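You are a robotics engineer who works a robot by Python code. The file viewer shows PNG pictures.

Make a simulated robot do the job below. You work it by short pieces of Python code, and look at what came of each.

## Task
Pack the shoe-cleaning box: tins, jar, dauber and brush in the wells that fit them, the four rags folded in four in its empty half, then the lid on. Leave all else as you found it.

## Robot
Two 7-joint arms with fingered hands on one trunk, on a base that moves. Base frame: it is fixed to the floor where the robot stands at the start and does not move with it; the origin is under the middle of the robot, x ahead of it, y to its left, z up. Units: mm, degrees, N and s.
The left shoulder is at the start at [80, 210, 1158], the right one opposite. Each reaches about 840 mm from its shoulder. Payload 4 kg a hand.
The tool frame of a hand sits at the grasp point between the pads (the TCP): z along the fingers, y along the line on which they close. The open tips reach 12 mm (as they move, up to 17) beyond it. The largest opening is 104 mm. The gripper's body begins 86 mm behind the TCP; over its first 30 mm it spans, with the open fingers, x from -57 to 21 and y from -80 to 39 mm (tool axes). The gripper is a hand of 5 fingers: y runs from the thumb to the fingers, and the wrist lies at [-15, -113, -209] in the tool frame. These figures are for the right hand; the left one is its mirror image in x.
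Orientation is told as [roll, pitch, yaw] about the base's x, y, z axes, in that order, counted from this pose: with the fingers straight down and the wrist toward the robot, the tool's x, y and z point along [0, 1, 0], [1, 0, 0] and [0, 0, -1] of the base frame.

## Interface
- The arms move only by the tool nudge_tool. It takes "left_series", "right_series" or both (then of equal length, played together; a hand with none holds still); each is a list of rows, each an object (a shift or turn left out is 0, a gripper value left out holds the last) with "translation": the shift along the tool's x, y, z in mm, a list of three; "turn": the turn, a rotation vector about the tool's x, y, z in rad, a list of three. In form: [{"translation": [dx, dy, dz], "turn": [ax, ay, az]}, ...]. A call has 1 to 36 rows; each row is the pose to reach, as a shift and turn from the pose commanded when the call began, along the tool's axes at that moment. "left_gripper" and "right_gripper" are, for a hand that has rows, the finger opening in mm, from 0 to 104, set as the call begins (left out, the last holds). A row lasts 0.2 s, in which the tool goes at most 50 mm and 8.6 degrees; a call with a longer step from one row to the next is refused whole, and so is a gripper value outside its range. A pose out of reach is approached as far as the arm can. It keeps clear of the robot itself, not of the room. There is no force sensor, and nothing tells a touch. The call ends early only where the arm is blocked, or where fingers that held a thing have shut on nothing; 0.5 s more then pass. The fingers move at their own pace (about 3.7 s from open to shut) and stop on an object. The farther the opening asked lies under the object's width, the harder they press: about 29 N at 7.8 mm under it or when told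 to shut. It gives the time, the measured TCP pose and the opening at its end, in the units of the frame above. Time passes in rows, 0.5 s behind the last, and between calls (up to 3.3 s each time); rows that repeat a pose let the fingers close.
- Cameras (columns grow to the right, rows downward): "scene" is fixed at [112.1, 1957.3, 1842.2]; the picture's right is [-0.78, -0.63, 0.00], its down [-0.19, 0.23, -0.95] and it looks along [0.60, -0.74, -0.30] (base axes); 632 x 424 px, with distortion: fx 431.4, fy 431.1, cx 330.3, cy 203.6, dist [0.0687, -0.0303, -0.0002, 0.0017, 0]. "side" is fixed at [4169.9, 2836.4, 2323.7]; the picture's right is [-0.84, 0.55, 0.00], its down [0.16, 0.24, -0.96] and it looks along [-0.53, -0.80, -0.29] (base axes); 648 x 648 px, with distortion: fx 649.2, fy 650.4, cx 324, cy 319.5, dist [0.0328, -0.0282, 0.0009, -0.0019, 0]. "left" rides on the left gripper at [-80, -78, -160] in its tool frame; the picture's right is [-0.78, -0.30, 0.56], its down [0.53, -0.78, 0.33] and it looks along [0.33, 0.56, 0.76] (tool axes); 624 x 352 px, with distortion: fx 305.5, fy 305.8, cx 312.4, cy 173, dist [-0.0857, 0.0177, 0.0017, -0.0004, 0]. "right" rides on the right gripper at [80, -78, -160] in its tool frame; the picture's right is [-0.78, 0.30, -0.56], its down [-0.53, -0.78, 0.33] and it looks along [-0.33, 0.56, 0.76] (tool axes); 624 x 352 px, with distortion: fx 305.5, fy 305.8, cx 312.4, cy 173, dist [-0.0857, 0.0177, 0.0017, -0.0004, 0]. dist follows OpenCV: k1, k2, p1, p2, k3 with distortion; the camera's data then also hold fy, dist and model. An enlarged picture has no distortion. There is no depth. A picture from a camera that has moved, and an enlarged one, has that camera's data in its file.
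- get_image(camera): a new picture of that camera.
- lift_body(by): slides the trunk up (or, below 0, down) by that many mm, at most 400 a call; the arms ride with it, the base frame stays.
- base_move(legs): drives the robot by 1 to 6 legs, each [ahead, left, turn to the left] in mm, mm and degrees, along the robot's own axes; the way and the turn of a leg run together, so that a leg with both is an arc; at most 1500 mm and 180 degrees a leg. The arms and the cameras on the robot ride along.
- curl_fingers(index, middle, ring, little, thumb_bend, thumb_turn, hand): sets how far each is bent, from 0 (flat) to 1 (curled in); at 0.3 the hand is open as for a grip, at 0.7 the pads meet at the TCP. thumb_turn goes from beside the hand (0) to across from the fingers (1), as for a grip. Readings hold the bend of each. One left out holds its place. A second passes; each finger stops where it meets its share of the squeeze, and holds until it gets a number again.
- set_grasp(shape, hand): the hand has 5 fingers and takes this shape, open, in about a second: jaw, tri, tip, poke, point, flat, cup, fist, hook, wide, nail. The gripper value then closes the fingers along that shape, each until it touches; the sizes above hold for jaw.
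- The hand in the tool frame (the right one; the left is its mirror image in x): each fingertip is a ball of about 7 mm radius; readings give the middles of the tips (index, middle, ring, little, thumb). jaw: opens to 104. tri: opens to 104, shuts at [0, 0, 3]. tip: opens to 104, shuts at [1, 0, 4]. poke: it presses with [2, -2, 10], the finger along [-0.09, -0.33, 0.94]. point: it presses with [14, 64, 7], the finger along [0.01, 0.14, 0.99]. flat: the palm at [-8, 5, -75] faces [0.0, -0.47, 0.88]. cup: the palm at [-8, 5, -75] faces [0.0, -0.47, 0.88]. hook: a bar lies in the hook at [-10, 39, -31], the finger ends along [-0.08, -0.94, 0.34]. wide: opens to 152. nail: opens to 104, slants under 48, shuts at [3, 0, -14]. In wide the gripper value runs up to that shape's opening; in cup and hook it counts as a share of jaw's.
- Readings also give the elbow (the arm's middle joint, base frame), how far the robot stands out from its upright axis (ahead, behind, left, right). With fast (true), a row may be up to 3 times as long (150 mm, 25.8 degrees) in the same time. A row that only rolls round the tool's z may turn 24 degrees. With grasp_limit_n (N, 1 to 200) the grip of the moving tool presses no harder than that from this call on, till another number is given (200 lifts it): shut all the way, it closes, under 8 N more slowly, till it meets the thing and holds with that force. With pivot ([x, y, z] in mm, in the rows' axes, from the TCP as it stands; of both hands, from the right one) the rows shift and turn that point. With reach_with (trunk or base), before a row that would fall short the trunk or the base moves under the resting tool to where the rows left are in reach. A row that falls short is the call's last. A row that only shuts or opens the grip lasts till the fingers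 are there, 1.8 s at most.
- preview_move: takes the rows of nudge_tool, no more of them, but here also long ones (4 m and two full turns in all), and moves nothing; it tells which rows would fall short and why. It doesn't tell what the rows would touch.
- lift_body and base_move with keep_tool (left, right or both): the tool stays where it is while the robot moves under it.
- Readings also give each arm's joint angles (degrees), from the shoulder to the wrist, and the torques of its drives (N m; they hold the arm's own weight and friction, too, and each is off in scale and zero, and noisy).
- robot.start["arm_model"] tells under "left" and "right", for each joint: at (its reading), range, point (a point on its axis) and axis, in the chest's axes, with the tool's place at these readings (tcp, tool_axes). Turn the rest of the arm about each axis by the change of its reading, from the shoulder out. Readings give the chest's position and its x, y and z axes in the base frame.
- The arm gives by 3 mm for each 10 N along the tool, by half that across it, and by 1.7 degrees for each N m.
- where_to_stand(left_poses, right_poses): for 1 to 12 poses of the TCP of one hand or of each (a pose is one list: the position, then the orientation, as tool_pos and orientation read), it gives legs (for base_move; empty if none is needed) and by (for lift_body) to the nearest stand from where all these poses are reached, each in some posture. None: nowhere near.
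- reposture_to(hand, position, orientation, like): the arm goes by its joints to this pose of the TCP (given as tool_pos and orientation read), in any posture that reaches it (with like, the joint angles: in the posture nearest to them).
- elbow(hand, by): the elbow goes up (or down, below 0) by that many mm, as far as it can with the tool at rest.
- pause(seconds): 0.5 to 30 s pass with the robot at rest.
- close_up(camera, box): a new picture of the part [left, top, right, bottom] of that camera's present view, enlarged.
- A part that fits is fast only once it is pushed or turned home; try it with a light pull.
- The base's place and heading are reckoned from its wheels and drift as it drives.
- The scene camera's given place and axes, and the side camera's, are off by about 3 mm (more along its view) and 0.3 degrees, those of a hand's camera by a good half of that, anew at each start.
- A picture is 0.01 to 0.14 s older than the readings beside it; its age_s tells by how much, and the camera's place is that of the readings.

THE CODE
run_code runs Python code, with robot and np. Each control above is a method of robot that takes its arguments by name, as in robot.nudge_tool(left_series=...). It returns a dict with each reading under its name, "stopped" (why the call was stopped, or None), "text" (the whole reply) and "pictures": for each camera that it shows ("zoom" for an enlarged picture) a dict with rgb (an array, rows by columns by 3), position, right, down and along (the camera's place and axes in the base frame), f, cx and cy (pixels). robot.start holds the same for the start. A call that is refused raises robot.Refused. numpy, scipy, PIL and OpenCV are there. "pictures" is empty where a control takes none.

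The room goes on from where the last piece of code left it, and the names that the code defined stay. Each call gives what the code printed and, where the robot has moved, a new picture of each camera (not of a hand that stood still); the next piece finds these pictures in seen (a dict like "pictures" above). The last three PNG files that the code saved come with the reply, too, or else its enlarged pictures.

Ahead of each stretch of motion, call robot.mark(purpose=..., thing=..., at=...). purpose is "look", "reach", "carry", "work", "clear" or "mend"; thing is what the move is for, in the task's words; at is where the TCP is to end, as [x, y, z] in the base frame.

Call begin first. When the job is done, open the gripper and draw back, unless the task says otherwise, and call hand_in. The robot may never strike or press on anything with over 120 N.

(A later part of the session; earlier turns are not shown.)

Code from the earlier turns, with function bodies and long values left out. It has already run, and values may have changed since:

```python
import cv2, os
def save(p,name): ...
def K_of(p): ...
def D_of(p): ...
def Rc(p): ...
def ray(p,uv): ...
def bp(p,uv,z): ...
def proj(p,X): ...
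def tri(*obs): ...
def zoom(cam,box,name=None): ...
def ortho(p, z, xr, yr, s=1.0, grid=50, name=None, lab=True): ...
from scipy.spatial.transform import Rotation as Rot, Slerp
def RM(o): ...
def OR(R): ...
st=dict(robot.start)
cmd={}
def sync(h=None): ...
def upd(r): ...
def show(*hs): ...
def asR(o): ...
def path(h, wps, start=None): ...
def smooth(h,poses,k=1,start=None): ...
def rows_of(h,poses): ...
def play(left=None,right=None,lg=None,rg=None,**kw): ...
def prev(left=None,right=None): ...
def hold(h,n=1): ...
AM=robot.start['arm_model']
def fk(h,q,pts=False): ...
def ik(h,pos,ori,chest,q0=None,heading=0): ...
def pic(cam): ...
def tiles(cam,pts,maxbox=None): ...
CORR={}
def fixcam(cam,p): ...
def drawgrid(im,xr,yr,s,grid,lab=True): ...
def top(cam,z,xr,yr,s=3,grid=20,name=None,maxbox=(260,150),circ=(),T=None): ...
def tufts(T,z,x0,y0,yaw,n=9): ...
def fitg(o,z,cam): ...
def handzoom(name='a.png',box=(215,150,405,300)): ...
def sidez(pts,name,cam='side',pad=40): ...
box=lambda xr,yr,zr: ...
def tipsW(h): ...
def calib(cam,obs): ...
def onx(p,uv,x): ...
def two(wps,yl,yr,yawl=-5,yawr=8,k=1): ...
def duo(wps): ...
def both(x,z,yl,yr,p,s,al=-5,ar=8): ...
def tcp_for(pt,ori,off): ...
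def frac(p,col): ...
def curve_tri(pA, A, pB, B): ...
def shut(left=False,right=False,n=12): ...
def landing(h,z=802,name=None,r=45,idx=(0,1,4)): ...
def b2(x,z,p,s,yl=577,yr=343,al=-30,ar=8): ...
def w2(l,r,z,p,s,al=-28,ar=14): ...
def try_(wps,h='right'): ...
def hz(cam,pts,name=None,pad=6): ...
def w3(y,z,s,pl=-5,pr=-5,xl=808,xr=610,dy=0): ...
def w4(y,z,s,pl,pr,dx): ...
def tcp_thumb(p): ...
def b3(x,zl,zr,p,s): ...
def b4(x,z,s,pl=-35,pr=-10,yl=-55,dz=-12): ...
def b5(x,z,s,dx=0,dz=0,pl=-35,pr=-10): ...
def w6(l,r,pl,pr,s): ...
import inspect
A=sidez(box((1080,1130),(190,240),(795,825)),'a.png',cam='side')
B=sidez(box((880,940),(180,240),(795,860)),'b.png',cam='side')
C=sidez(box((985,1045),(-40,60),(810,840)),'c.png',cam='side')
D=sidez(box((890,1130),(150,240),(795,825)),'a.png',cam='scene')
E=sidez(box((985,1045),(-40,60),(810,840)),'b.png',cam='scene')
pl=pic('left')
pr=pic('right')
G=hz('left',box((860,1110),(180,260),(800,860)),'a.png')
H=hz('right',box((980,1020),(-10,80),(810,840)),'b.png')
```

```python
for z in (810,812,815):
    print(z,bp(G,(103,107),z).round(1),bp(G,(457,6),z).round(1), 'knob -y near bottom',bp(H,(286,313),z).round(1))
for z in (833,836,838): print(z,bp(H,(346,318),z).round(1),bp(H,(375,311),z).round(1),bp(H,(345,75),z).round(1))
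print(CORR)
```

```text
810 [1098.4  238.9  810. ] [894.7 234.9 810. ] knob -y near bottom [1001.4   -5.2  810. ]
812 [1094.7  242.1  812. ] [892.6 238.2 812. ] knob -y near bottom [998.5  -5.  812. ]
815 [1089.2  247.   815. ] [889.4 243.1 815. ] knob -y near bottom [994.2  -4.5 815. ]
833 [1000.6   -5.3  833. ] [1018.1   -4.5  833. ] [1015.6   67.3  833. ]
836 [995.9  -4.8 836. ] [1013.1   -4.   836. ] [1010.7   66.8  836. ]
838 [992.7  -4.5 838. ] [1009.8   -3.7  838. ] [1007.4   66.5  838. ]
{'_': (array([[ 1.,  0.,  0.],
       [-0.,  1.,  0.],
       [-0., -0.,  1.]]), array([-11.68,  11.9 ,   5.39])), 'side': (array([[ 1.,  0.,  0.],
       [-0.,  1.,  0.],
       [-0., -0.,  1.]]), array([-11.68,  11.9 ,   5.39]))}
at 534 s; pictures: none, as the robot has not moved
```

```python
print(np.array(AM['right']['range']))
print(fk('right',st['right_joint angles'],True)[2]+np.array(st['chest position']))
for bx,by,cz in [(300,260,1255),(330,260,1255),(330,300,1255),(350,300,1255),(300,260,1180)]:
    ch=np.array([bx+3,by,cz]); print(bx,by,cz)
    q=st['right_joint angles']
    for pos,ori in [([765,81,928],[-10,-5,70]),([880,60,920],[0,0,35]),([1000,34,880],[0,0,2]),([1000,34,826],[0,0,2]),([1000,34,900],[0,0,2]),([775,0,900],[0,0,2]),([775,0,872],[0,0,2])]:
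        q,e,el=ik('right',pos,ori,ch,q); print('  ',pos,q,e,el)
```

```text
[[-107.  107.]
 [ -66.  124.]
 [-147.  147.]
 [   2.  147.]
 [-164.  164.]
 [-115.  115.]
 [-172.  172.]]
[[ 315.7   226.5  1324.3 ]
 [ 315.81  226.6  1254.3 ]
 [ 346.1   146.9  1225.55]
 [ 397.96  -46.19 1158.32]
 [ 494.58  -31.01 1152.28]
 [ 696.83  -39.24 1127.02]
 [ 722.24    1.61 1076.14]]
300 260 1255
   [765, 81, 928] [ 69.  66. -99. 100.  88. -48. -48.] 0.0 [ 461. -217. 1138.]
   [880, 60, 920] [ 50.  70. -93.  79.  75. -47.  -7.] 0.0 [ 546. -182. 1155.]
   [1000, 34, 880] [ 29.  71. -91.  47.  60. -42.  27.] 0.0 [ 620. -105. 1156.]
   [1000, 34, 826] [ 25.  66. -92.  39.  60. -35.  24.] 0.0 [ 620.  -85. 1132.]
   [1000, 34, 900] [ 30.  73. -91.  49.  61. -44.  28.] 0.0 [ 620. -111. 1166.]
   [775, 0, 900] [  73.   67. -107.  107.   36.  -54.   48.] 0.0 [ 444. -223. 1141.]
   [775, 0, 872] [  73.   64. -110.  104.   32.  -51.   49.] 0.0 [ 441. -217. 1127.]
330 260 1255
   [765, 81, 928] [  75.   64. -101.  106.   83.  -50.  -47.] 0.0 [ 462. -219. 1127.]
   [880, 60, 920] [ 56.  66. -91.  86.  69. -51.  -5.] 0.0 [ 549. -189. 1133.]
   [1000, 34, 880] [ 35.  66. -86.  58.  49. -47.  31.] 0.0 [ 624. -124. 1131.]
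   [1000, 34, 826] [ 32.  61. -87.  50.  48. -40.  30.] 0.0 [ 623. -108. 1110.]
   [1000, 34, 900] [ 35.  68. -85.  60.  50. -50.  31.] 0.0 [ 625. -128. 1139.]
   [775, 0, 900] [  80.   63. -109.  113.   32.  -57.   46.] 0.0 [ 440. -221. 1124.]
   [775, 0, 872] [  81.   60. -112.  110.   28.  -54.   46.] 0.0 [ 436. -215. 1111.]
330 300 1255
   [765, 81, 928] [  79.   69. -102.  104.   93.  -49.  -57.] 0.0 [ 444. -191. 1149.]
   [880, 60, 920] [ 60.  72. -96.  84.  79. -46. -12.] 0.0 [ 538. -168. 1162.]
   [1000, 34, 880] [ 39.  70. -93.  56.  58. -42.  27.] 0.0 [ 618. -104. 1153.]
   [1000, 34, 826] [ 36.  65. -94.  49.  57. -36.  25.] 0.0 [ 620.  -87. 1128.]
   [1000, 34, 900] [ 39.  72. -92.  59.  59. -45.  27.] 0.0 [ 618. -108. 1162.]
   [775, 0, 900] [  84.   68. -110.  110.   39.  -50.   41.] 0.0 [ 421. -193. 1150.]
   [775, 0, 872] [  85.   65. -113.  107.   35.  -47.   41.] 0.0 [ 419. -187. 1134.]
350 300 1255
   [765, 81, 928] [  83.   68. -104.  107.   92.  -49.  -56.] 0.0 [ 445. -192. 1147.]
   [880, 60, 920] [ 63.  70. -96.  89.  76. -48. -10.] 0.0 [ 540. -173. 1153.]
   [1000, 34, 880] [ 43.  67. -91.  63.  53. -45.  29.] 0.0 [ 620. -114. 1139.]
   [1000, 34, 826] [ 40.  62. -93.  56.  51. -38.  28.] 0.0 [ 621.  -99. 1116.]
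   [1000, 34, 900] [ 43.  69. -91.  65.  54. -47.  29.] 0.0 [ 621. -119. 1149.]
   [775, 0, 900] [  89.   67. -112.  114.   37.  -50.   40.] 0.0 [ 419. -192. 1146.]
   [775, 0, 872] [  89.   64. -115.  111.   33.  -48.   40.] 0.0 [ 416. -185. 1130.]
300 260 1180
   [765, 81, 928] [ 68.  78. -92. 105.  96. -52. -42.] 0.0 [ 472. -231. 1116.]
   [880, 60, 920] [ 51.  83. -92.  83.  85. -50.  -3.] 0.0 [ 553. -195. 1142.]
   [1000, 34, 880] [ 31.  81. -96.  54.  68. -47.  30.] 0.0 [ 624. -123. 1137.]
   [1000, 34, 826] [ 29.  76. -98.  50.  66. -41.  30.] 0.0 [ 625. -112. 1110.]
   [1000, 34, 900] [ 32.  84. -95.  55.  70. -49.  30.] 0.0 [ 624. -125. 1148.]
   [775, 0, 900] [  71.   82. -101.  113.   50.  -57.   52.] 0.0 [ 460. -239. 1142.]
   [775, 0, 872] [  71.   78. -105.  111.   44.  -55.   53.] 0.0 [ 459. -237. 1124.]
at 534 s; pictures: none, as the robot has not moved
```

```python
S=sidez(box((-50,620),(100,780),(0,1300)),None,cam='side')
im=np.ascontiguousarray(S['rgb']).copy()
def line(im,p,P,c=(255,0,0)):
    uv=proj(p,np.array(P,float))
    for a,b in zip(uv[:-1],uv[1:]): cv2.line(im,tuple(np.round(a).astype(int)),tuple(np.round(b).astype(int)),c,1,cv2.LINE_AA)
for z in (300,600,800):
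    line(im,S,[[235.6+100*np.cos(a),437.6+100*np.sin(a),z] for a in np.linspace(0,2*np.pi,30)])
line(im,S,[[235.6,437.6,0],[235.6,437.6,1300]],(0,255,0))
line(im,S,[[500,-200,801],[500,765,801]],(0,0,255))
save(im,'a.png')
S2=sidez(box((-50,620),(100,780),(300,1300)),None,cam='scene')
im=np.ascontiguousarray(S2['rgb']).copy()
for z in (300,600,800):
    line(im,S2,[[235.6+100*np.cos(a),437.6+100*np.sin(a),z] for a in np.linspace(0,2*np.pi,30)])
line(im,S2,[[235.6,437.6,0],[235.6,437.6,1300]],(0,255,0))
line(im,S2,[[500,-200,801],[500,765,801]],(0,0,255))
save(im,'b.png')
q=dict(pl); q['position']=np.array(pl['position'])+[85,-148,0]
print(proj(q,np.array([[668,208,857],[868,215,857],[891,240,813],[1093,244,813],[675,0,857],[668,208,890],[868,215,890]])))
```

```text
[[-10000.   -10000.  ]
 [   505.04      8.16]
 [   486.08     56.73]
 [   365.87     64.74]
 [-10000.   -10000.  ]
 [-10000.   -10000.  ]
 [   496.65    -19.13]]
at 534 s; pictures: a.png, b.png
```

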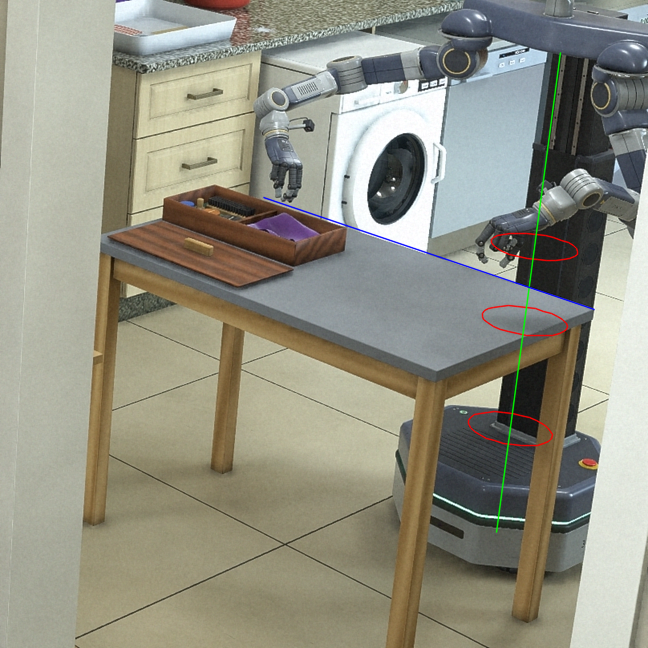

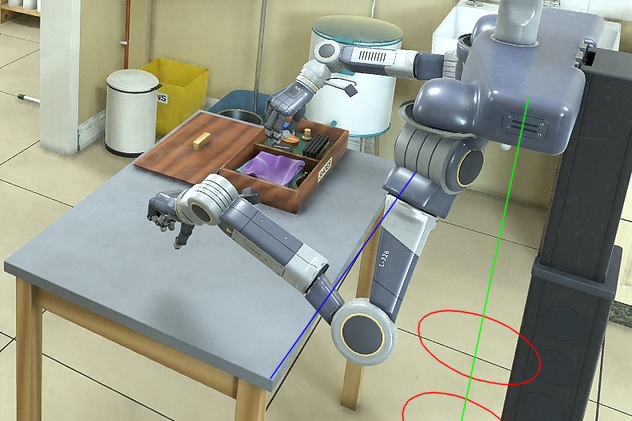

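```python
robot.mark(purpose='reach',thing='lid',at=[1000,34,826])
r=upd(robot.base_move(legs=[[84,-148,0]]))
print(r.get('stopped')); sync('left'); sync('right'); show('left','right')
top('right',857.5,(640,1130),(-240,260),s=1.8,grid=20,name='a.png')
```

```text
None
left [840.9, 515.8, 939.7] [0.3, -14.8, -35.3] w 30.8 q [67.7, 30.7, -62.8, 98.1, 56.7, -66.2, -34.0] elb [439.0, 643.0, 992.0]
right [850.3, -67.7, 928.0] [-9.8, -5.3, 70.1] w 25.1 q [69.4, 71.4, -89.6, 65.9, 114.2, -65.0, -87.5] elb [484.0, -191.0, 1158.0]
t 535.9 base [320.8, 293.0, -0.1] chest [324.6, 290.7, 1254.4]
at 536 s; pictures: scene, right, left, side, a.png
```

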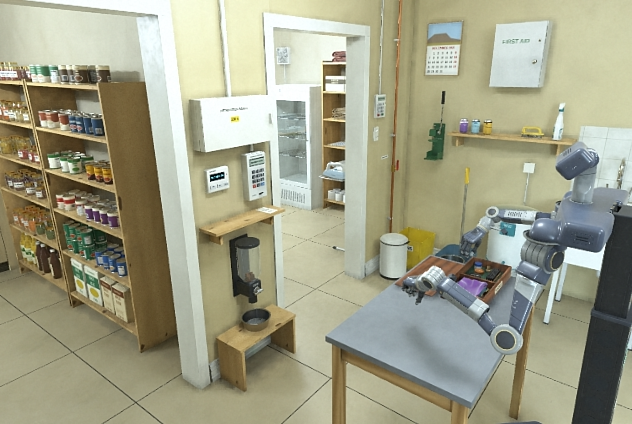

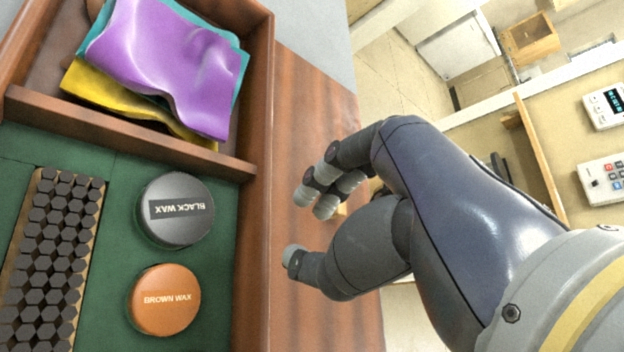

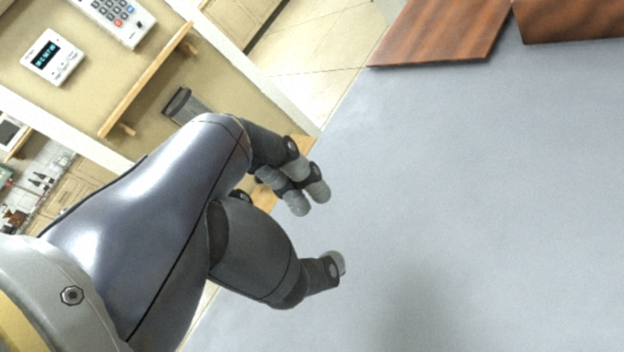

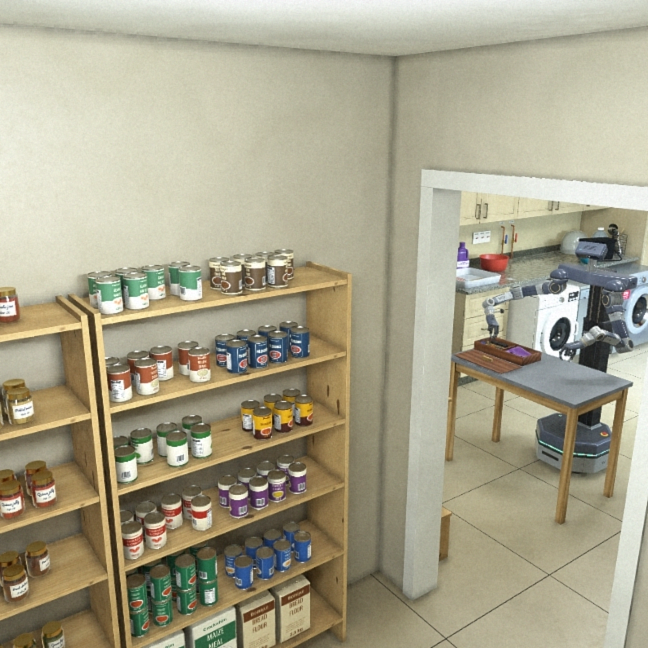

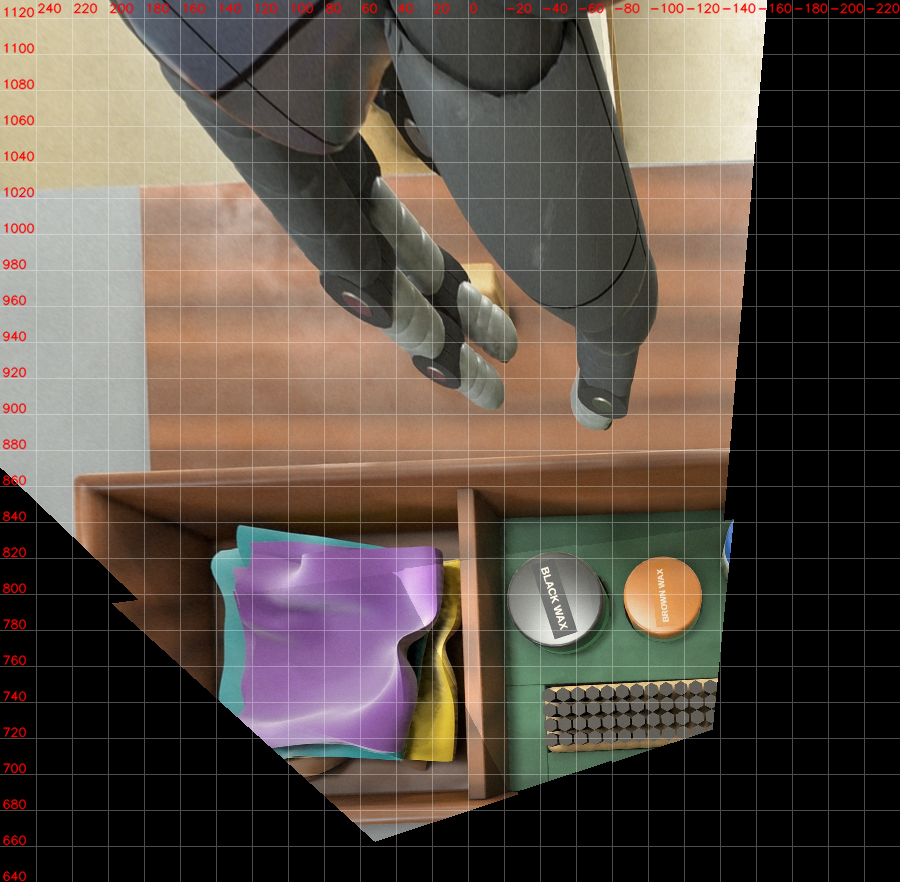

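```python
J=hz('right',box((700,850),(-130,-10),(825,850)),'a.png')
K=hz('right',box((700,850),(10,170),(830,865)),'b.png')
M=sidez(box((660,890),(-225,220),(800,880)),'c.png',cam='side')
```

```text
at 536 s; pictures: a.png, b.png, c.png
```

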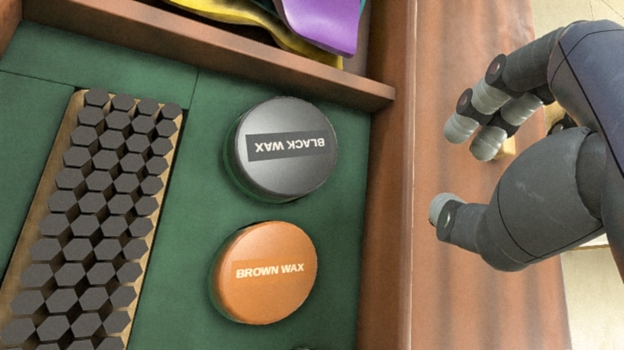

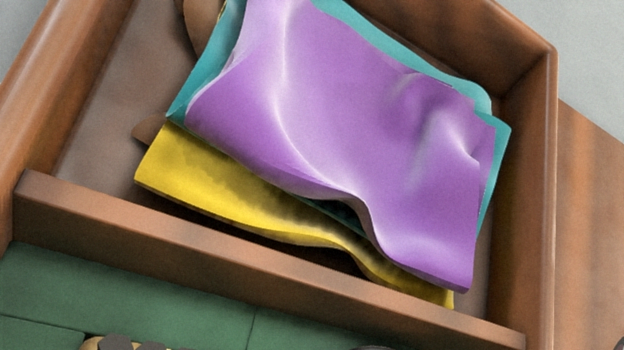

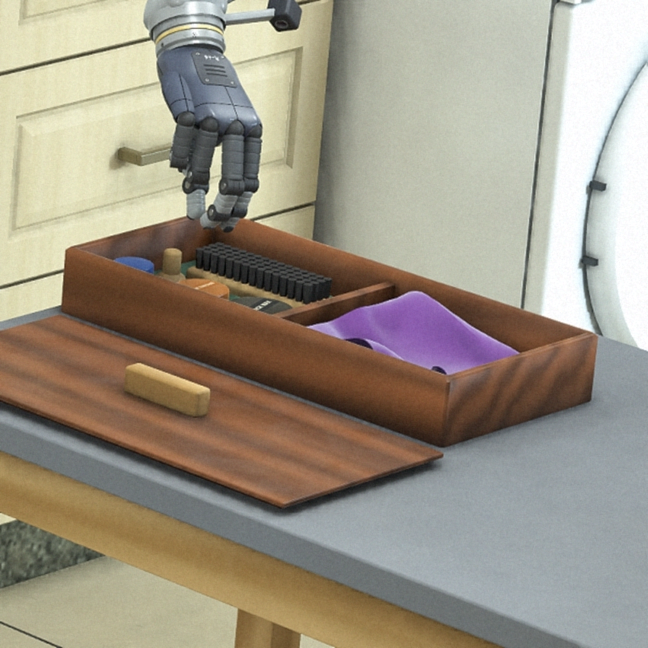

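```python
print('hump',onx(M,(415,291),725),onx(M,(415,291),735), 'rim', onx(M,(597,334),668), bp(M,(597,334),857.5), bp(M,(448,377),857.5),bp(M,(66,250),857.5))
def camat(h,pos,ori):
    R=asR(ori); s=1 if h=='right' else -1
    base=pic(h); R0=asR(st[h+'_orientation']); p0=np.array(st[h+'_tool_pos'])
    q=dict(base)
    q['position']=np.array(pos)+R@R0.T@(np.array(base['position'])-p0)
    for k in ('right','down','along'): q[k]=R@R0.T@np.array(base[k])
    return q
pts=np.array([[668,208,857],[868,215,857],[683,-215,857],[883,-208,857],[668,208,900],[868,215,900],[891,240,813],[1093,244,813],[1000,34,826]])
ch=np.array(st['chest position'])
for pos,ori in [([740,470,940],[0,-15,-75]),([740,480,950],[0,-20,-70]),([760,480,950],[0,-25,-70]),([740,470,950],[0,-25,-65]),([760,500,940],[0,-20,-80])]:
    q=camat('left',pos,ori); print(pos,ori,q['position'].round(), ik('left',pos,ori,ch)); print(proj(q,pts).round().astype(int).tolist())
```

```text
hump [725.   56.8 872.1] [735.   64.8 876.3] rim [668.  204.4 864.8] [650.41 191.13 857.5 ] [842.07 192.85 857.5 ] [ 861.39 -220.63  857.5 ]
[740, 470, 940] [0, -15, -75] [ 633.  562. 1074.] (array([ 71.,  32., -65.,  97.,  80., -90., -65.]), 0.0, array([435., 650., 997.]))
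[[417, 51], [294, 123], [378, -44], [307, 11], [402, 23], [274, 105], [299, 157], [219, 197], [266, 102]]
[740, 480, 950] [0, -20, -70] [ 622.  572. 1073.] (array([ 76.,  28., -63.,  99.,  81., -90., -65.]), 0.0, array([418., 635., 987.]))
[[448, 61], [321, 125], [419, -34], [344, 17], [433, 33], [304, 106], [324, 158], [246, 192], [298, 103]]
[760, 480, 950] [0, -25, -70] [ 638.  582. 1062.] (array([ 72.,  29., -59.,  93.,  86., -88., -70.]), 0.0, array([428., 634., 988.]))
[[473, 68], [342, 134], [440, -17], [365, 33], [458, 38], [325, 114], [344, 168], [262, 202], [317, 115]]
[740, 470, 950] [0, -25, -65] [ 610.  561. 1062.] (array([ 81.,  21., -64., 101.,  79., -88., -66.]), 0.0, array([401., 601., 972.]))
[[477, 74], [343, 133], [458, -27], [378, 24], [462, 43], [326, 113], [344, 167], [266, 194], [324, 109]]
[760, 500, 940] [0, -20, -80] [ 660.  612. 1063.] (array([ 66.,  37., -58.,  85.,  88., -94., -76.]), 0.0, array([ 457.,  661., 1008.]))
[[419, 54], [304, 129], [375, -13], [311, 37], [403, 28], [286, 111], [309, 162], [229, 209], [274, 119]]
at 536 s; pictures: none, as the robot has not moved
```

```python
from scipy.optimize import minimize
base=pic('left'); R0=asR(st['left_orientation']); p0=np.array(st['left_tool_pos'])
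def camL(pos,ori):
    R=asR(ori); q=dict(base); q['position']=np.array(pos)+R@R0.T@(np.array(base['position'])-p0)
    for k in ('right','down','along'): q[k]=R@R0.T@np.array(base[k])
    return q
res=[]
for x in (740,790):
  for y in (450,500):
    for z in (930,980):
      for ro in (-40,-30,-20,-10,0):
        for pi in (-35,-25,-15,-5):
          for ya in (-75,-65,-55,-45,-35,-25):
            uv=proj(camL([x,y,z],[ro,pi,ya]),pts[:6])
            m=min((uv[:,0]-355).min(),(614-uv[:,0]).min(),(uv[:,1]-10).min(),(340-uv[:,1]).min())
            ang=np.degrees(Rot.from_matrix(R0.T@asR([ro,pi,ya])).magnitude())
            if m>0: res.append((round(ang),round(m),x,y,z,ro,pi,ya))
res.sort()
for t in res[:14]:
    print(t, ik('left',t[2:5],list(t[5:]),ch), camL(t[2:5],list(t[5:]))['position'].round())
```

```text
(33, 1, 790, 500, 930, -20, -5, -25) (array([ 66.,  31., -53.,  78.,  92., -86., -67.]), 0.0, array([446., 635., 991.])) [ 673.  606. 1043.]
(33, 2, 790, 450, 930, -20, -5, -25) (array([ 65.,  27., -57.,  83.,  89., -80., -63.]), 0.0, array([442., 620., 983.])) [ 673.  556. 1043.]
(33, 15, 790, 450, 980, -20, -5, -25) (array([ 64.,  31., -55.,  89.,  90., -81., -54.]), 0.0, array([452., 636., 992.])) [ 673.  556. 1093.]
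(33, 24, 790, 500, 980, -20, -5, -25) (array([ 66.,  34., -51.,  84.,  94., -87., -58.]), 0.0, array([ 453.,  650., 1000.])) [ 673.  606. 1093.]
(37, 2, 740, 450, 980, -20, -15, -25) (array([ 79.,  16., -58.,  99.,  89., -89., -65.]), 0.0, array([400., 574., 964.])) [ 607.  564. 1065.]
(37, 13, 740, 500, 980, -20, -15, -25) (array([ 80.,  22., -53.,  93.,  94., -93., -68.]), 0.0, array([405., 601., 972.])) [ 607.  614. 1065.]
(37, 13, 790, 450, 930, -20, -15, -25) (array([ 67.,  22., -55.,  83.,  92., -80., -75.]), 0.0, array([427., 599., 973.])) [ 657.  564. 1015.]
(37, 15, 790, 500, 930, -20, -15, -25) (array([ 68.,  26., -51.,  77.,  96., -86., -78.]), 0.0, array([434., 618., 981.])) [ 657.  614. 1015.]
(37, 30, 790, 450, 980, -20, -15, -25) (array([ 67.,  25., -54.,  89.,  94., -81., -66.]), 0.0, array([435., 614., 979.])) [ 657.  564. 1065.]
(37, 36, 790, 500, 980, -20, -15, -25) (array([ 68.,  29., -50.,  83.,  97., -86., -69.]), 0.0, array([439., 631., 987.])) [ 657.  614. 1065.]
(38, 2, 740, 500, 980, -10, -25, -25) (array([ 86.,  13., -53.,  99.,  89., -93., -81.]), 0.0, array([391., 557., 960.])) [ 584.  600. 1040.]
(38, 8, 740, 450, 980, -10, -25, -25) (array([ 83.,   5., -53., 105.,  82., -91., -79.]), 0.0, array([389., 515., 955.])) [ 584.  550. 1040.]
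(40, 4, 790, 450, 930, -30, -5, -25) (array([ 61.,  27., -52.,  75.,  96., -83., -64.]), 0.0, array([450., 617., 983.])) [ 683.  575. 1033.]
(40, 6, 790, 450, 980, -10, -15, -35) (array([ 63.,  31., -55.,  89.,  93., -83., -71.]), 0.0, array([453., 636., 992.])) [ 665.  567. 1071.]
at 536 s; pictures: none, as the robot has not moved
```

```python
R=smooth('right',path('right',[([935,-8,915],[-4,-2,36],25),([1000,34,868],[0,0,2],20)]))
L=smooth('left',path('left',[([790,470,980],[-20,-15,-25],10)]))
prev(L,R)
r=play(left=L,right=R,rg=46)
show('left','right'); print(tipsW('right'))
top('right',837,(950,1060),(-30,100),s=6,grid=10,name='a.png')
top('left',857.5,(640,920),(-240,260),s=1.8,grid=20,name='b.png')
```

```text
every row is in reach
left fingertips at the last pose, as now bent (base frame): [[792.0, 450.0, 992.0], [808.0, 457.0, 990.0], [799.0, 520.0, 1016.0], [808.0, 529.0, 1019.0], [782.0, 485.0, 963.0]]
right fingertips at the last pose, as now bent (base frame): [[1021.0, 30.0, 869.0], [1012.0, 16.0, 869.0], [969.0, 25.0, 919.0], [961.0, 17.0, 926.0], [985.0, 44.0, 860.0]]
left [790.4, 471.6, 979.7] [-8.5, -38.4, -58.9] w 30.8 q [69.7, 28.0, -56.2, 87.8, 96.8, -81.1, -67.2] elb [431.0, 631.0, 985.0]
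right [1000.1, 35.3, 868.4] [0.1, -14.7, -33.1] w 45.6 q [27.2, 48.3, -66.5, 60.6, -5.5, -63.6, 73.2] elb [589.0, -34.0, 1049.0]
t 539.2 base [320.8, 293.1, -0.1] chest [325.3, 292.5, 1254.7]
[[1017.85   12.09  879.83]
 [1000.96    4.46  877.24]
 [ 959.33   51.1   910.17]
 [ 946.17   50.44  913.79]
 [ 992.58   60.18  851.93]]
at 539 s; pictures: scene, right, left, side, a.png, b.png
```

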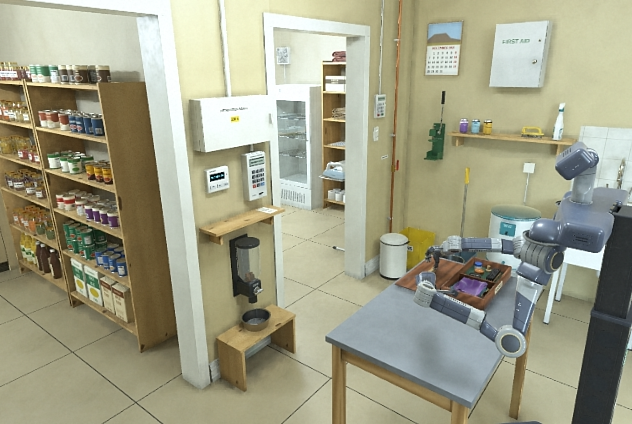

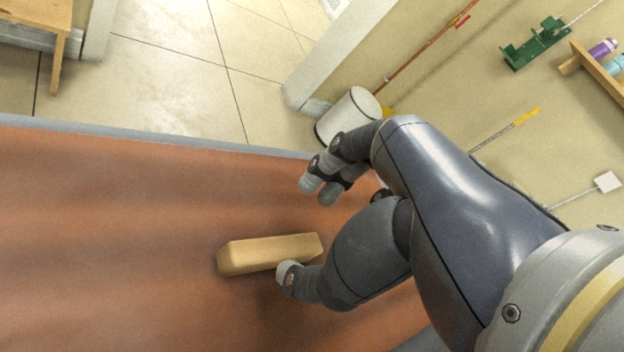

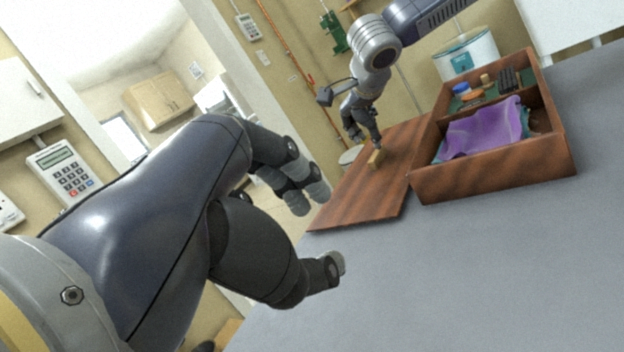

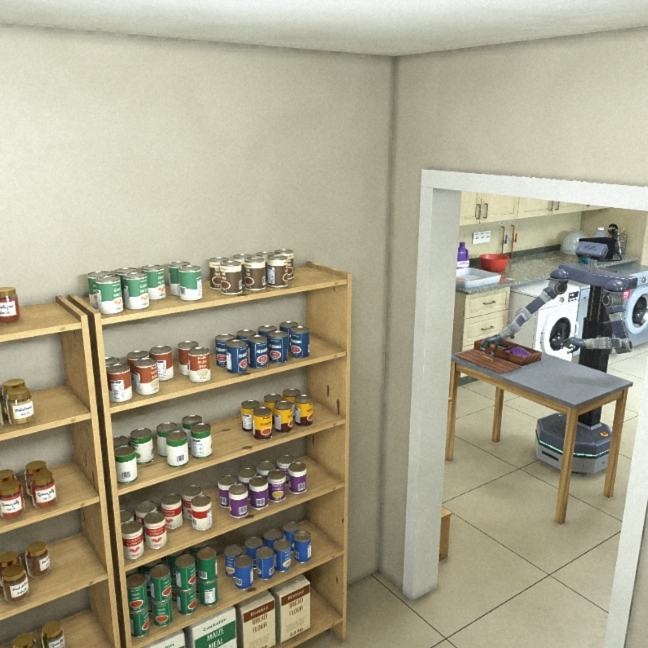

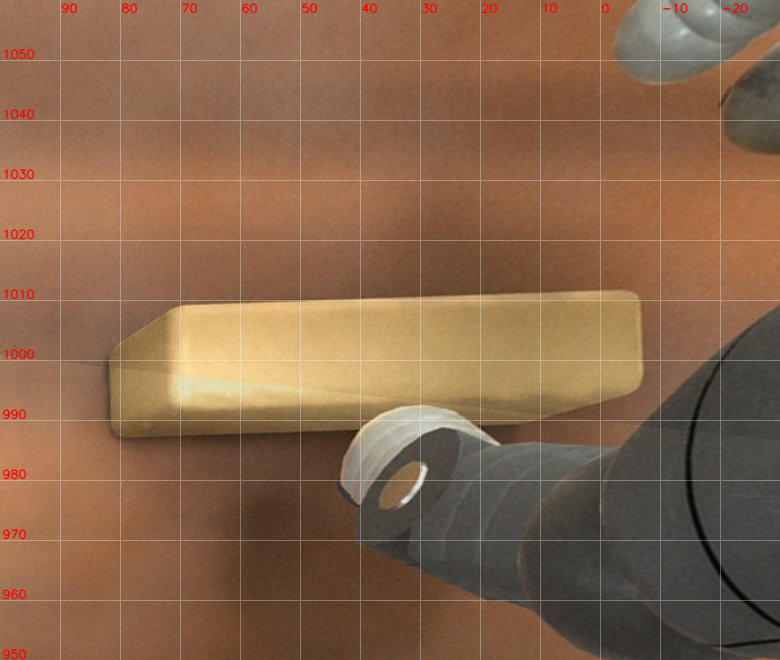

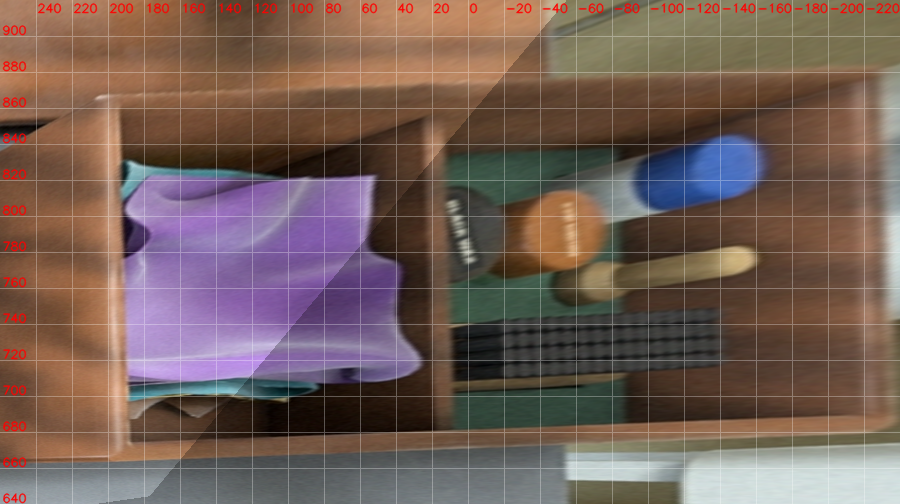

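```python
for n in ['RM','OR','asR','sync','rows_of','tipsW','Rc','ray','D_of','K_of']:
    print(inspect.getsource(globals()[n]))
import types
used=set()
for k,v in list(globals().items()):
    if isinstance(v,types.FunctionType) and v.__globals__ is globals():
        def names(c):
            s=set(c.co_names)
            for x in c.co_consts:
                if isinstance(x,types.CodeType): s|=names(x)
            return s
        u={n for n in names(v.__code__) if n in globals() and not isinstance(globals()[n],(types.FunctionType,types.ModuleType))}
        if u: print(k,u)
```

```text
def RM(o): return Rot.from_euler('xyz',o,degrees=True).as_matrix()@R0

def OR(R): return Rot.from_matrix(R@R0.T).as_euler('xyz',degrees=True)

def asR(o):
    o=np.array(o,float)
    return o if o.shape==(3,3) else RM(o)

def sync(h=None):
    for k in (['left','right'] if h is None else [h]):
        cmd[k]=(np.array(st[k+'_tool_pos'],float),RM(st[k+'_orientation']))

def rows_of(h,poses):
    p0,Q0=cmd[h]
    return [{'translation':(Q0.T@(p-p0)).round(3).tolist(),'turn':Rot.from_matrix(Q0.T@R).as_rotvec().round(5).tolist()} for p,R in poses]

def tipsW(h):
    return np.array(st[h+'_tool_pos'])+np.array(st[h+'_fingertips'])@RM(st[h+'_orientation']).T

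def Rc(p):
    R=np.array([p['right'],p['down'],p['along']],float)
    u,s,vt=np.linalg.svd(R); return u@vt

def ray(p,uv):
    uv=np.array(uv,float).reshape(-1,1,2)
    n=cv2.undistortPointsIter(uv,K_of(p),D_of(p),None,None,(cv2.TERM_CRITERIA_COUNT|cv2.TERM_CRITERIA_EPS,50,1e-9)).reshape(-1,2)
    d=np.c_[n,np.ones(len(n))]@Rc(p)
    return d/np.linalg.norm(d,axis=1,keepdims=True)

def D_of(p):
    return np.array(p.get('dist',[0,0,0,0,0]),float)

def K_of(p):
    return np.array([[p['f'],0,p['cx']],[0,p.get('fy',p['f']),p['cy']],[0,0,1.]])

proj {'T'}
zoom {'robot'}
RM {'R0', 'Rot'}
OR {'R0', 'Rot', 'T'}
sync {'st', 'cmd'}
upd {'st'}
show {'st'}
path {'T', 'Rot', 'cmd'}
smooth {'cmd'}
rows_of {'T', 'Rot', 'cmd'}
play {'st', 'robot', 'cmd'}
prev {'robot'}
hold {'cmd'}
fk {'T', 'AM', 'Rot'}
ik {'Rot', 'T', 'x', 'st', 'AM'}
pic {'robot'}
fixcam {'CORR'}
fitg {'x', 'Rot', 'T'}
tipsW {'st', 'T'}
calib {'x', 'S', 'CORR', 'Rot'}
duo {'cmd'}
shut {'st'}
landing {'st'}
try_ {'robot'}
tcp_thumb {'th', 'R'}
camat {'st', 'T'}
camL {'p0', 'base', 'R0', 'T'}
at 539 s; pictures: none, as the robot has not moved
```

```python
R0=np.array([[0,1,0],[1,0,0],[0,0,-1.]])
del camL
sync(); print(OR(cmd['right'][1]), tipsW('right').round())
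P=try_([([999,33,852],[0,0,2],10)])
r=play(right=P)
show('right'); print(tipsW('right'))
top('right',837,(950,1060),(-30,100),s=6,grid=10,name='a.png')
hz('left',box((960,1040),(-10,80),(810,880)),'b.png')
sidez(box((960,1040),(-10,80),(810,880)),'c.png',cam='side')
```

```text
[  0.1 -14.7 -33.1] [[1030.   27.  872.]
 [1020.   11.  873.]
 [ 970.   25.  920.]
 [ 961.   17.  926.]
 [ 976.   51.  858.]]
5 every row is in reach
right fingertips at the last pose, as now bent (base frame): [[1029.0, 42.0, 848.0], [1029.0, 24.0, 848.0], [993.0, 7.0, 907.0], [992.0, -4.0, 914.0], [968.0, 31.0, 849.0]]
right [999.5, 32.4, 851.6] [0.2, -0.4, 1.9] w 45.6 q [34.2, 55.7, -67.8, 52.0, 41.2, -47.5, 15.1] elb [594.0, -70.0, 1079.0]
t 540.7 base [320.8, 293.1, -0.1] chest [325.2, 291.8, 1254.3]
[[1029.01   42.5   848.14]
 [1030.23   23.83  848.08]
 [ 993.75    7.2   906.27]
 [ 992.59   -4.56  913.12]
 [ 968.94   31.5   848.19]]
at 541 s; pictures: scene, right, side, a.png, b.png, c.png
```

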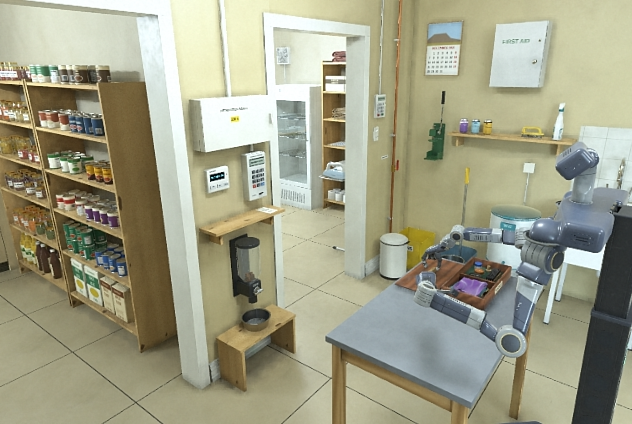

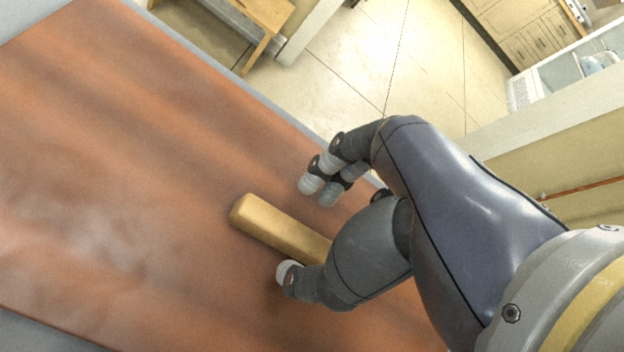

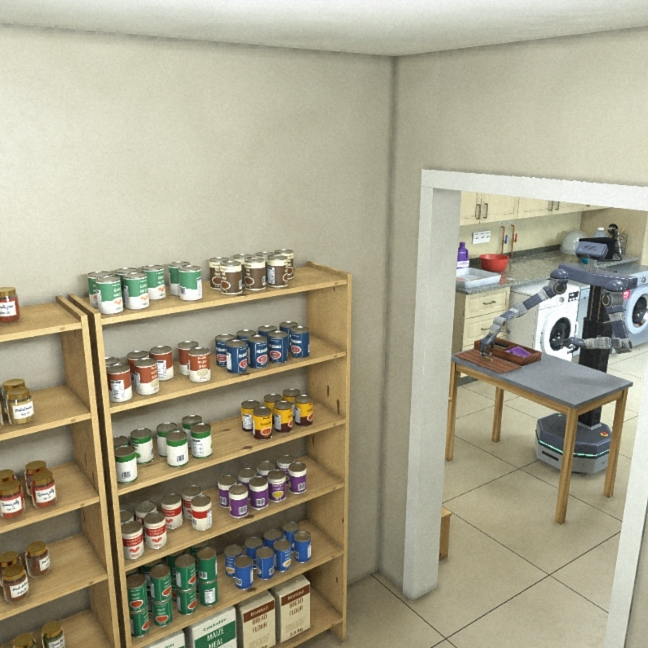

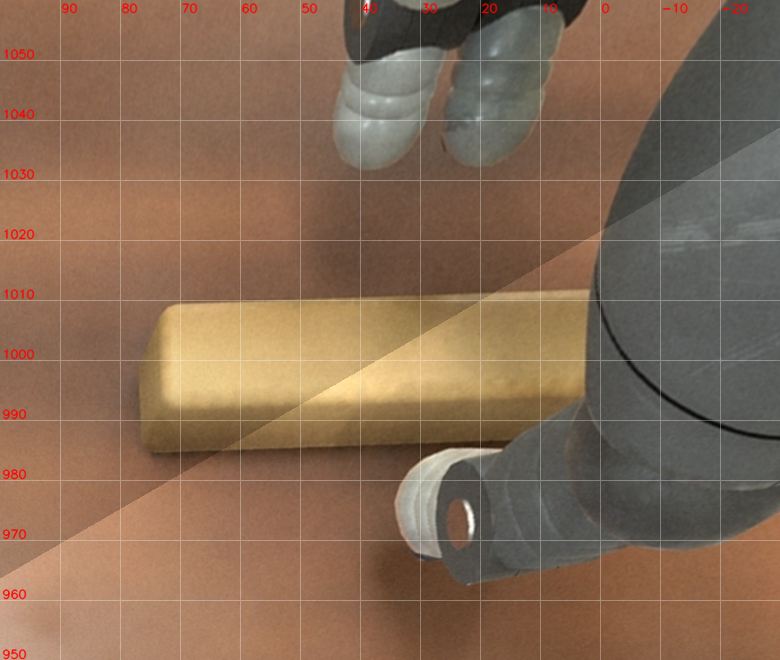

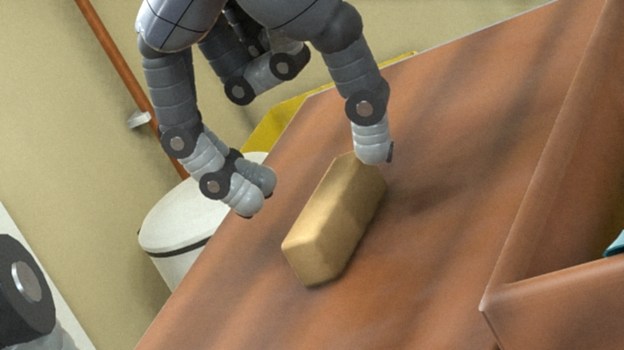

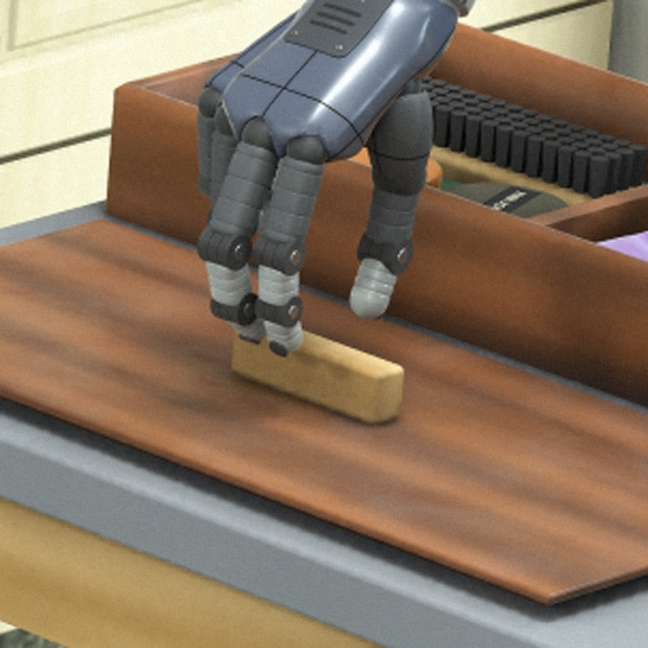

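```python
r=play(right=path('right',[([999,33,836],[0,0,2],10),([999,33,828.5],[0,0,2],7)]),rg=36)
show('right')
r=play(right=hold('right',1),rg=0,grasp_limit_n=30)
show('right'); print(tipsW('right'))
hz('right',box((960,1040),(-10,80),(810,850)),'a.png')
hz('left',box((960,1040),(-10,80),(810,880)),'b.png')
LID0=sidez(box((885,1110),(-190,250),(800,840)),'c.png',cam='side')
```

```text
right [999.2, 32.3, 828.7] [0.1, -0.3, 1.8] w 35.1 q [33.1, 54.8, -69.2, 48.4, 41.8, -43.8, 14.8] elb [594.0, -65.0, 1076.0]
t 542.4 base [320.8, 293.1, -0.1] chest [325.0, 291.9, 1254.9]
right [999.1, 31.8, 828.6] [0.0, -0.4, 1.8] w 11.8 q [33.2, 54.7, -69.2, 48.4, 41.7, -43.7, 14.9] elb [594.0, -65.0, 1076.0]
t 544.1 base [320.8, 293.1, -0.1] chest [325.0, 291.7, 1254.9]
[[1013.53   41.36  824.9 ]
 [1012.88   23.73  825.79]
 [ 992.38    5.98  889.35]
 [ 991.87   -4.44  895.14]
 [ 986.08   32.79  826.01]]
at 544 s; pictures: scene, right, side, a.png, b.png, c.png
```

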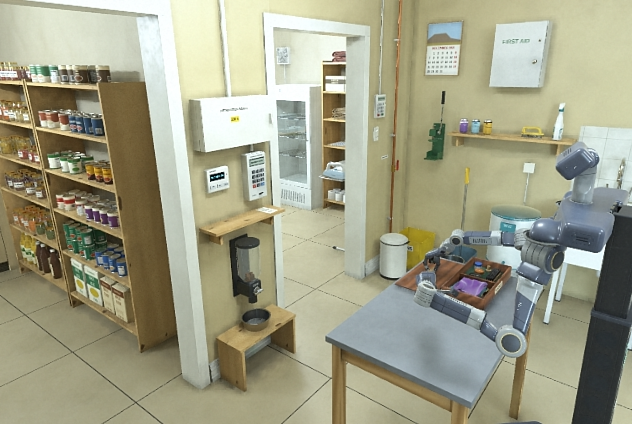

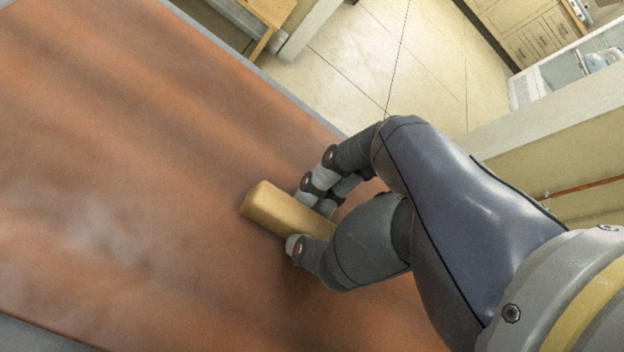

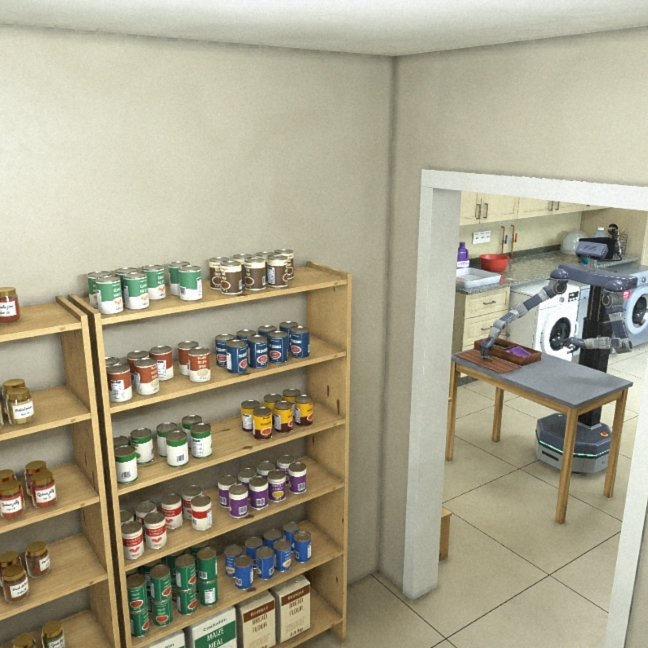

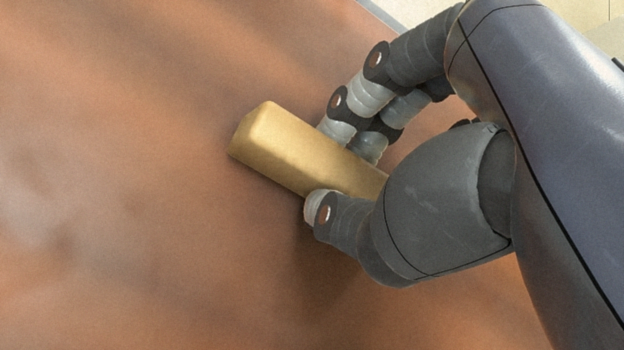

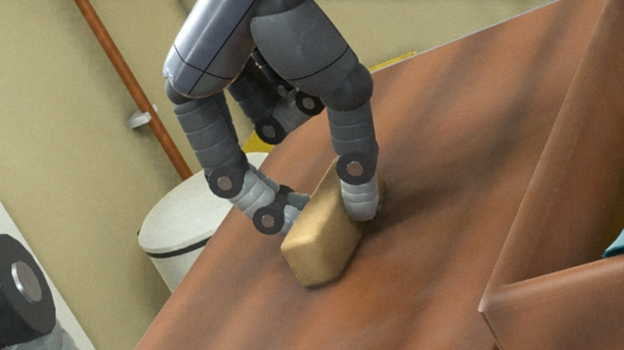

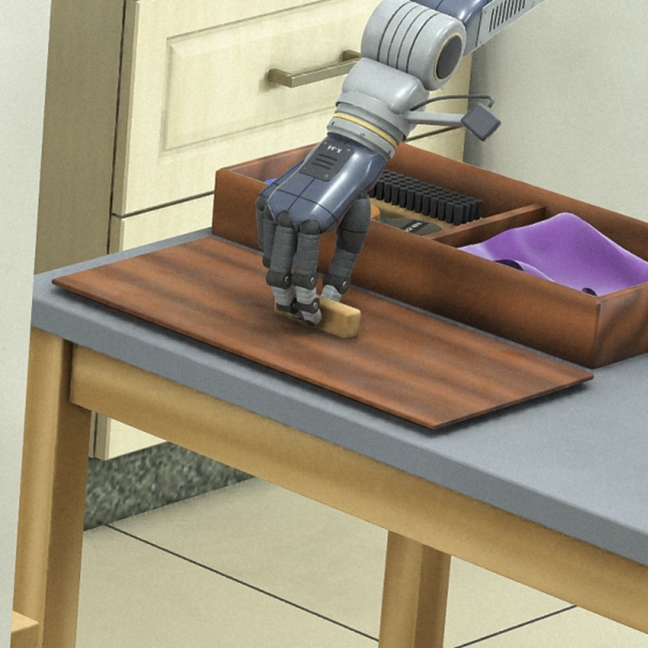

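```python
BC={'np':[668,208,857.5],'fp':[868,214,857.5],'nm':[683,-217,857.5],'fm':[883,-210,857.5]}
def cornerzooms(cam,pts,half=22):
    out={}
    for k,c in pts.items():
        c=np.array(c,float); b=box((c[0]-half,c[0]+half),(c[1]-half,c[1]+half),(c[2]-half,c[2]+half))
        out[k]=hz(cam,b,None,pad=2) if cam in('left','right') else sidez(b,None,cam=cam,pad=0)
    return out
def mosaic(Z,name,marks=None):
    ims=[]
    for k,p in Z.items():
        im=np.ascontiguousarray(p['rgb']).copy()
        cv2.putText(im,k,(5,20),cv2.FONT_HERSHEY_SIMPLEX,0.7,(255,0,0),2)
        if marks is not None:
            for P_,c in marks:
                uv=proj(p,np.array(P_,float))
                for a,b in zip(uv[:-1],uv[1:]):
                    if a[0]>-9000 and b[0]>-9000: cv2.line(im,tuple(np.round(a*16).astype(int)),tuple(np.round(b*16).astype(int)),c,1,cv2.LINE_AA,4)
        ims.append(im)
    if len(ims)%2: ims.append(np.zeros_like(ims[0]))
    save(np.vstack([np.hstack(ims[i:i+2]) for i in range(0,len(ims),2)]),name)
ZL=cornerzooms('left',BC); mosaic(ZL,'a.png')
ZS=cornerzooms('side',BC); mosaic(ZS,'b.png')
ZC=cornerzooms('scene',BC); mosaic(ZC,'c.png')
for Z in (ZL,ZS,ZC): print([(k,round(p['f']),p['rgb'].shape) for k,p in Z.items()])
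```

```text
[('np', 1476, (350, 624, 3)), ('fp', 2075, (350, 624, 3)), ('nm', 2539, (350, 624, 3)), ('fm', 3142, (350, 624, 3))]
[('np', 10268, (648, 648, 3)), ('fp', 10268, (648, 648, 3)), ('nm', 10268, (648, 648, 3)), ('fm', 10268, (648, 648, 3))]
[('np', 6622, (421, 632, 3)), ('fp', 6622, (421, 632, 3)), ('nm', 6622, (421, 632, 3)), ('fm', 6622, (421, 632, 3))]
at 544 s; pictures: a.png, b.png, c.png
```

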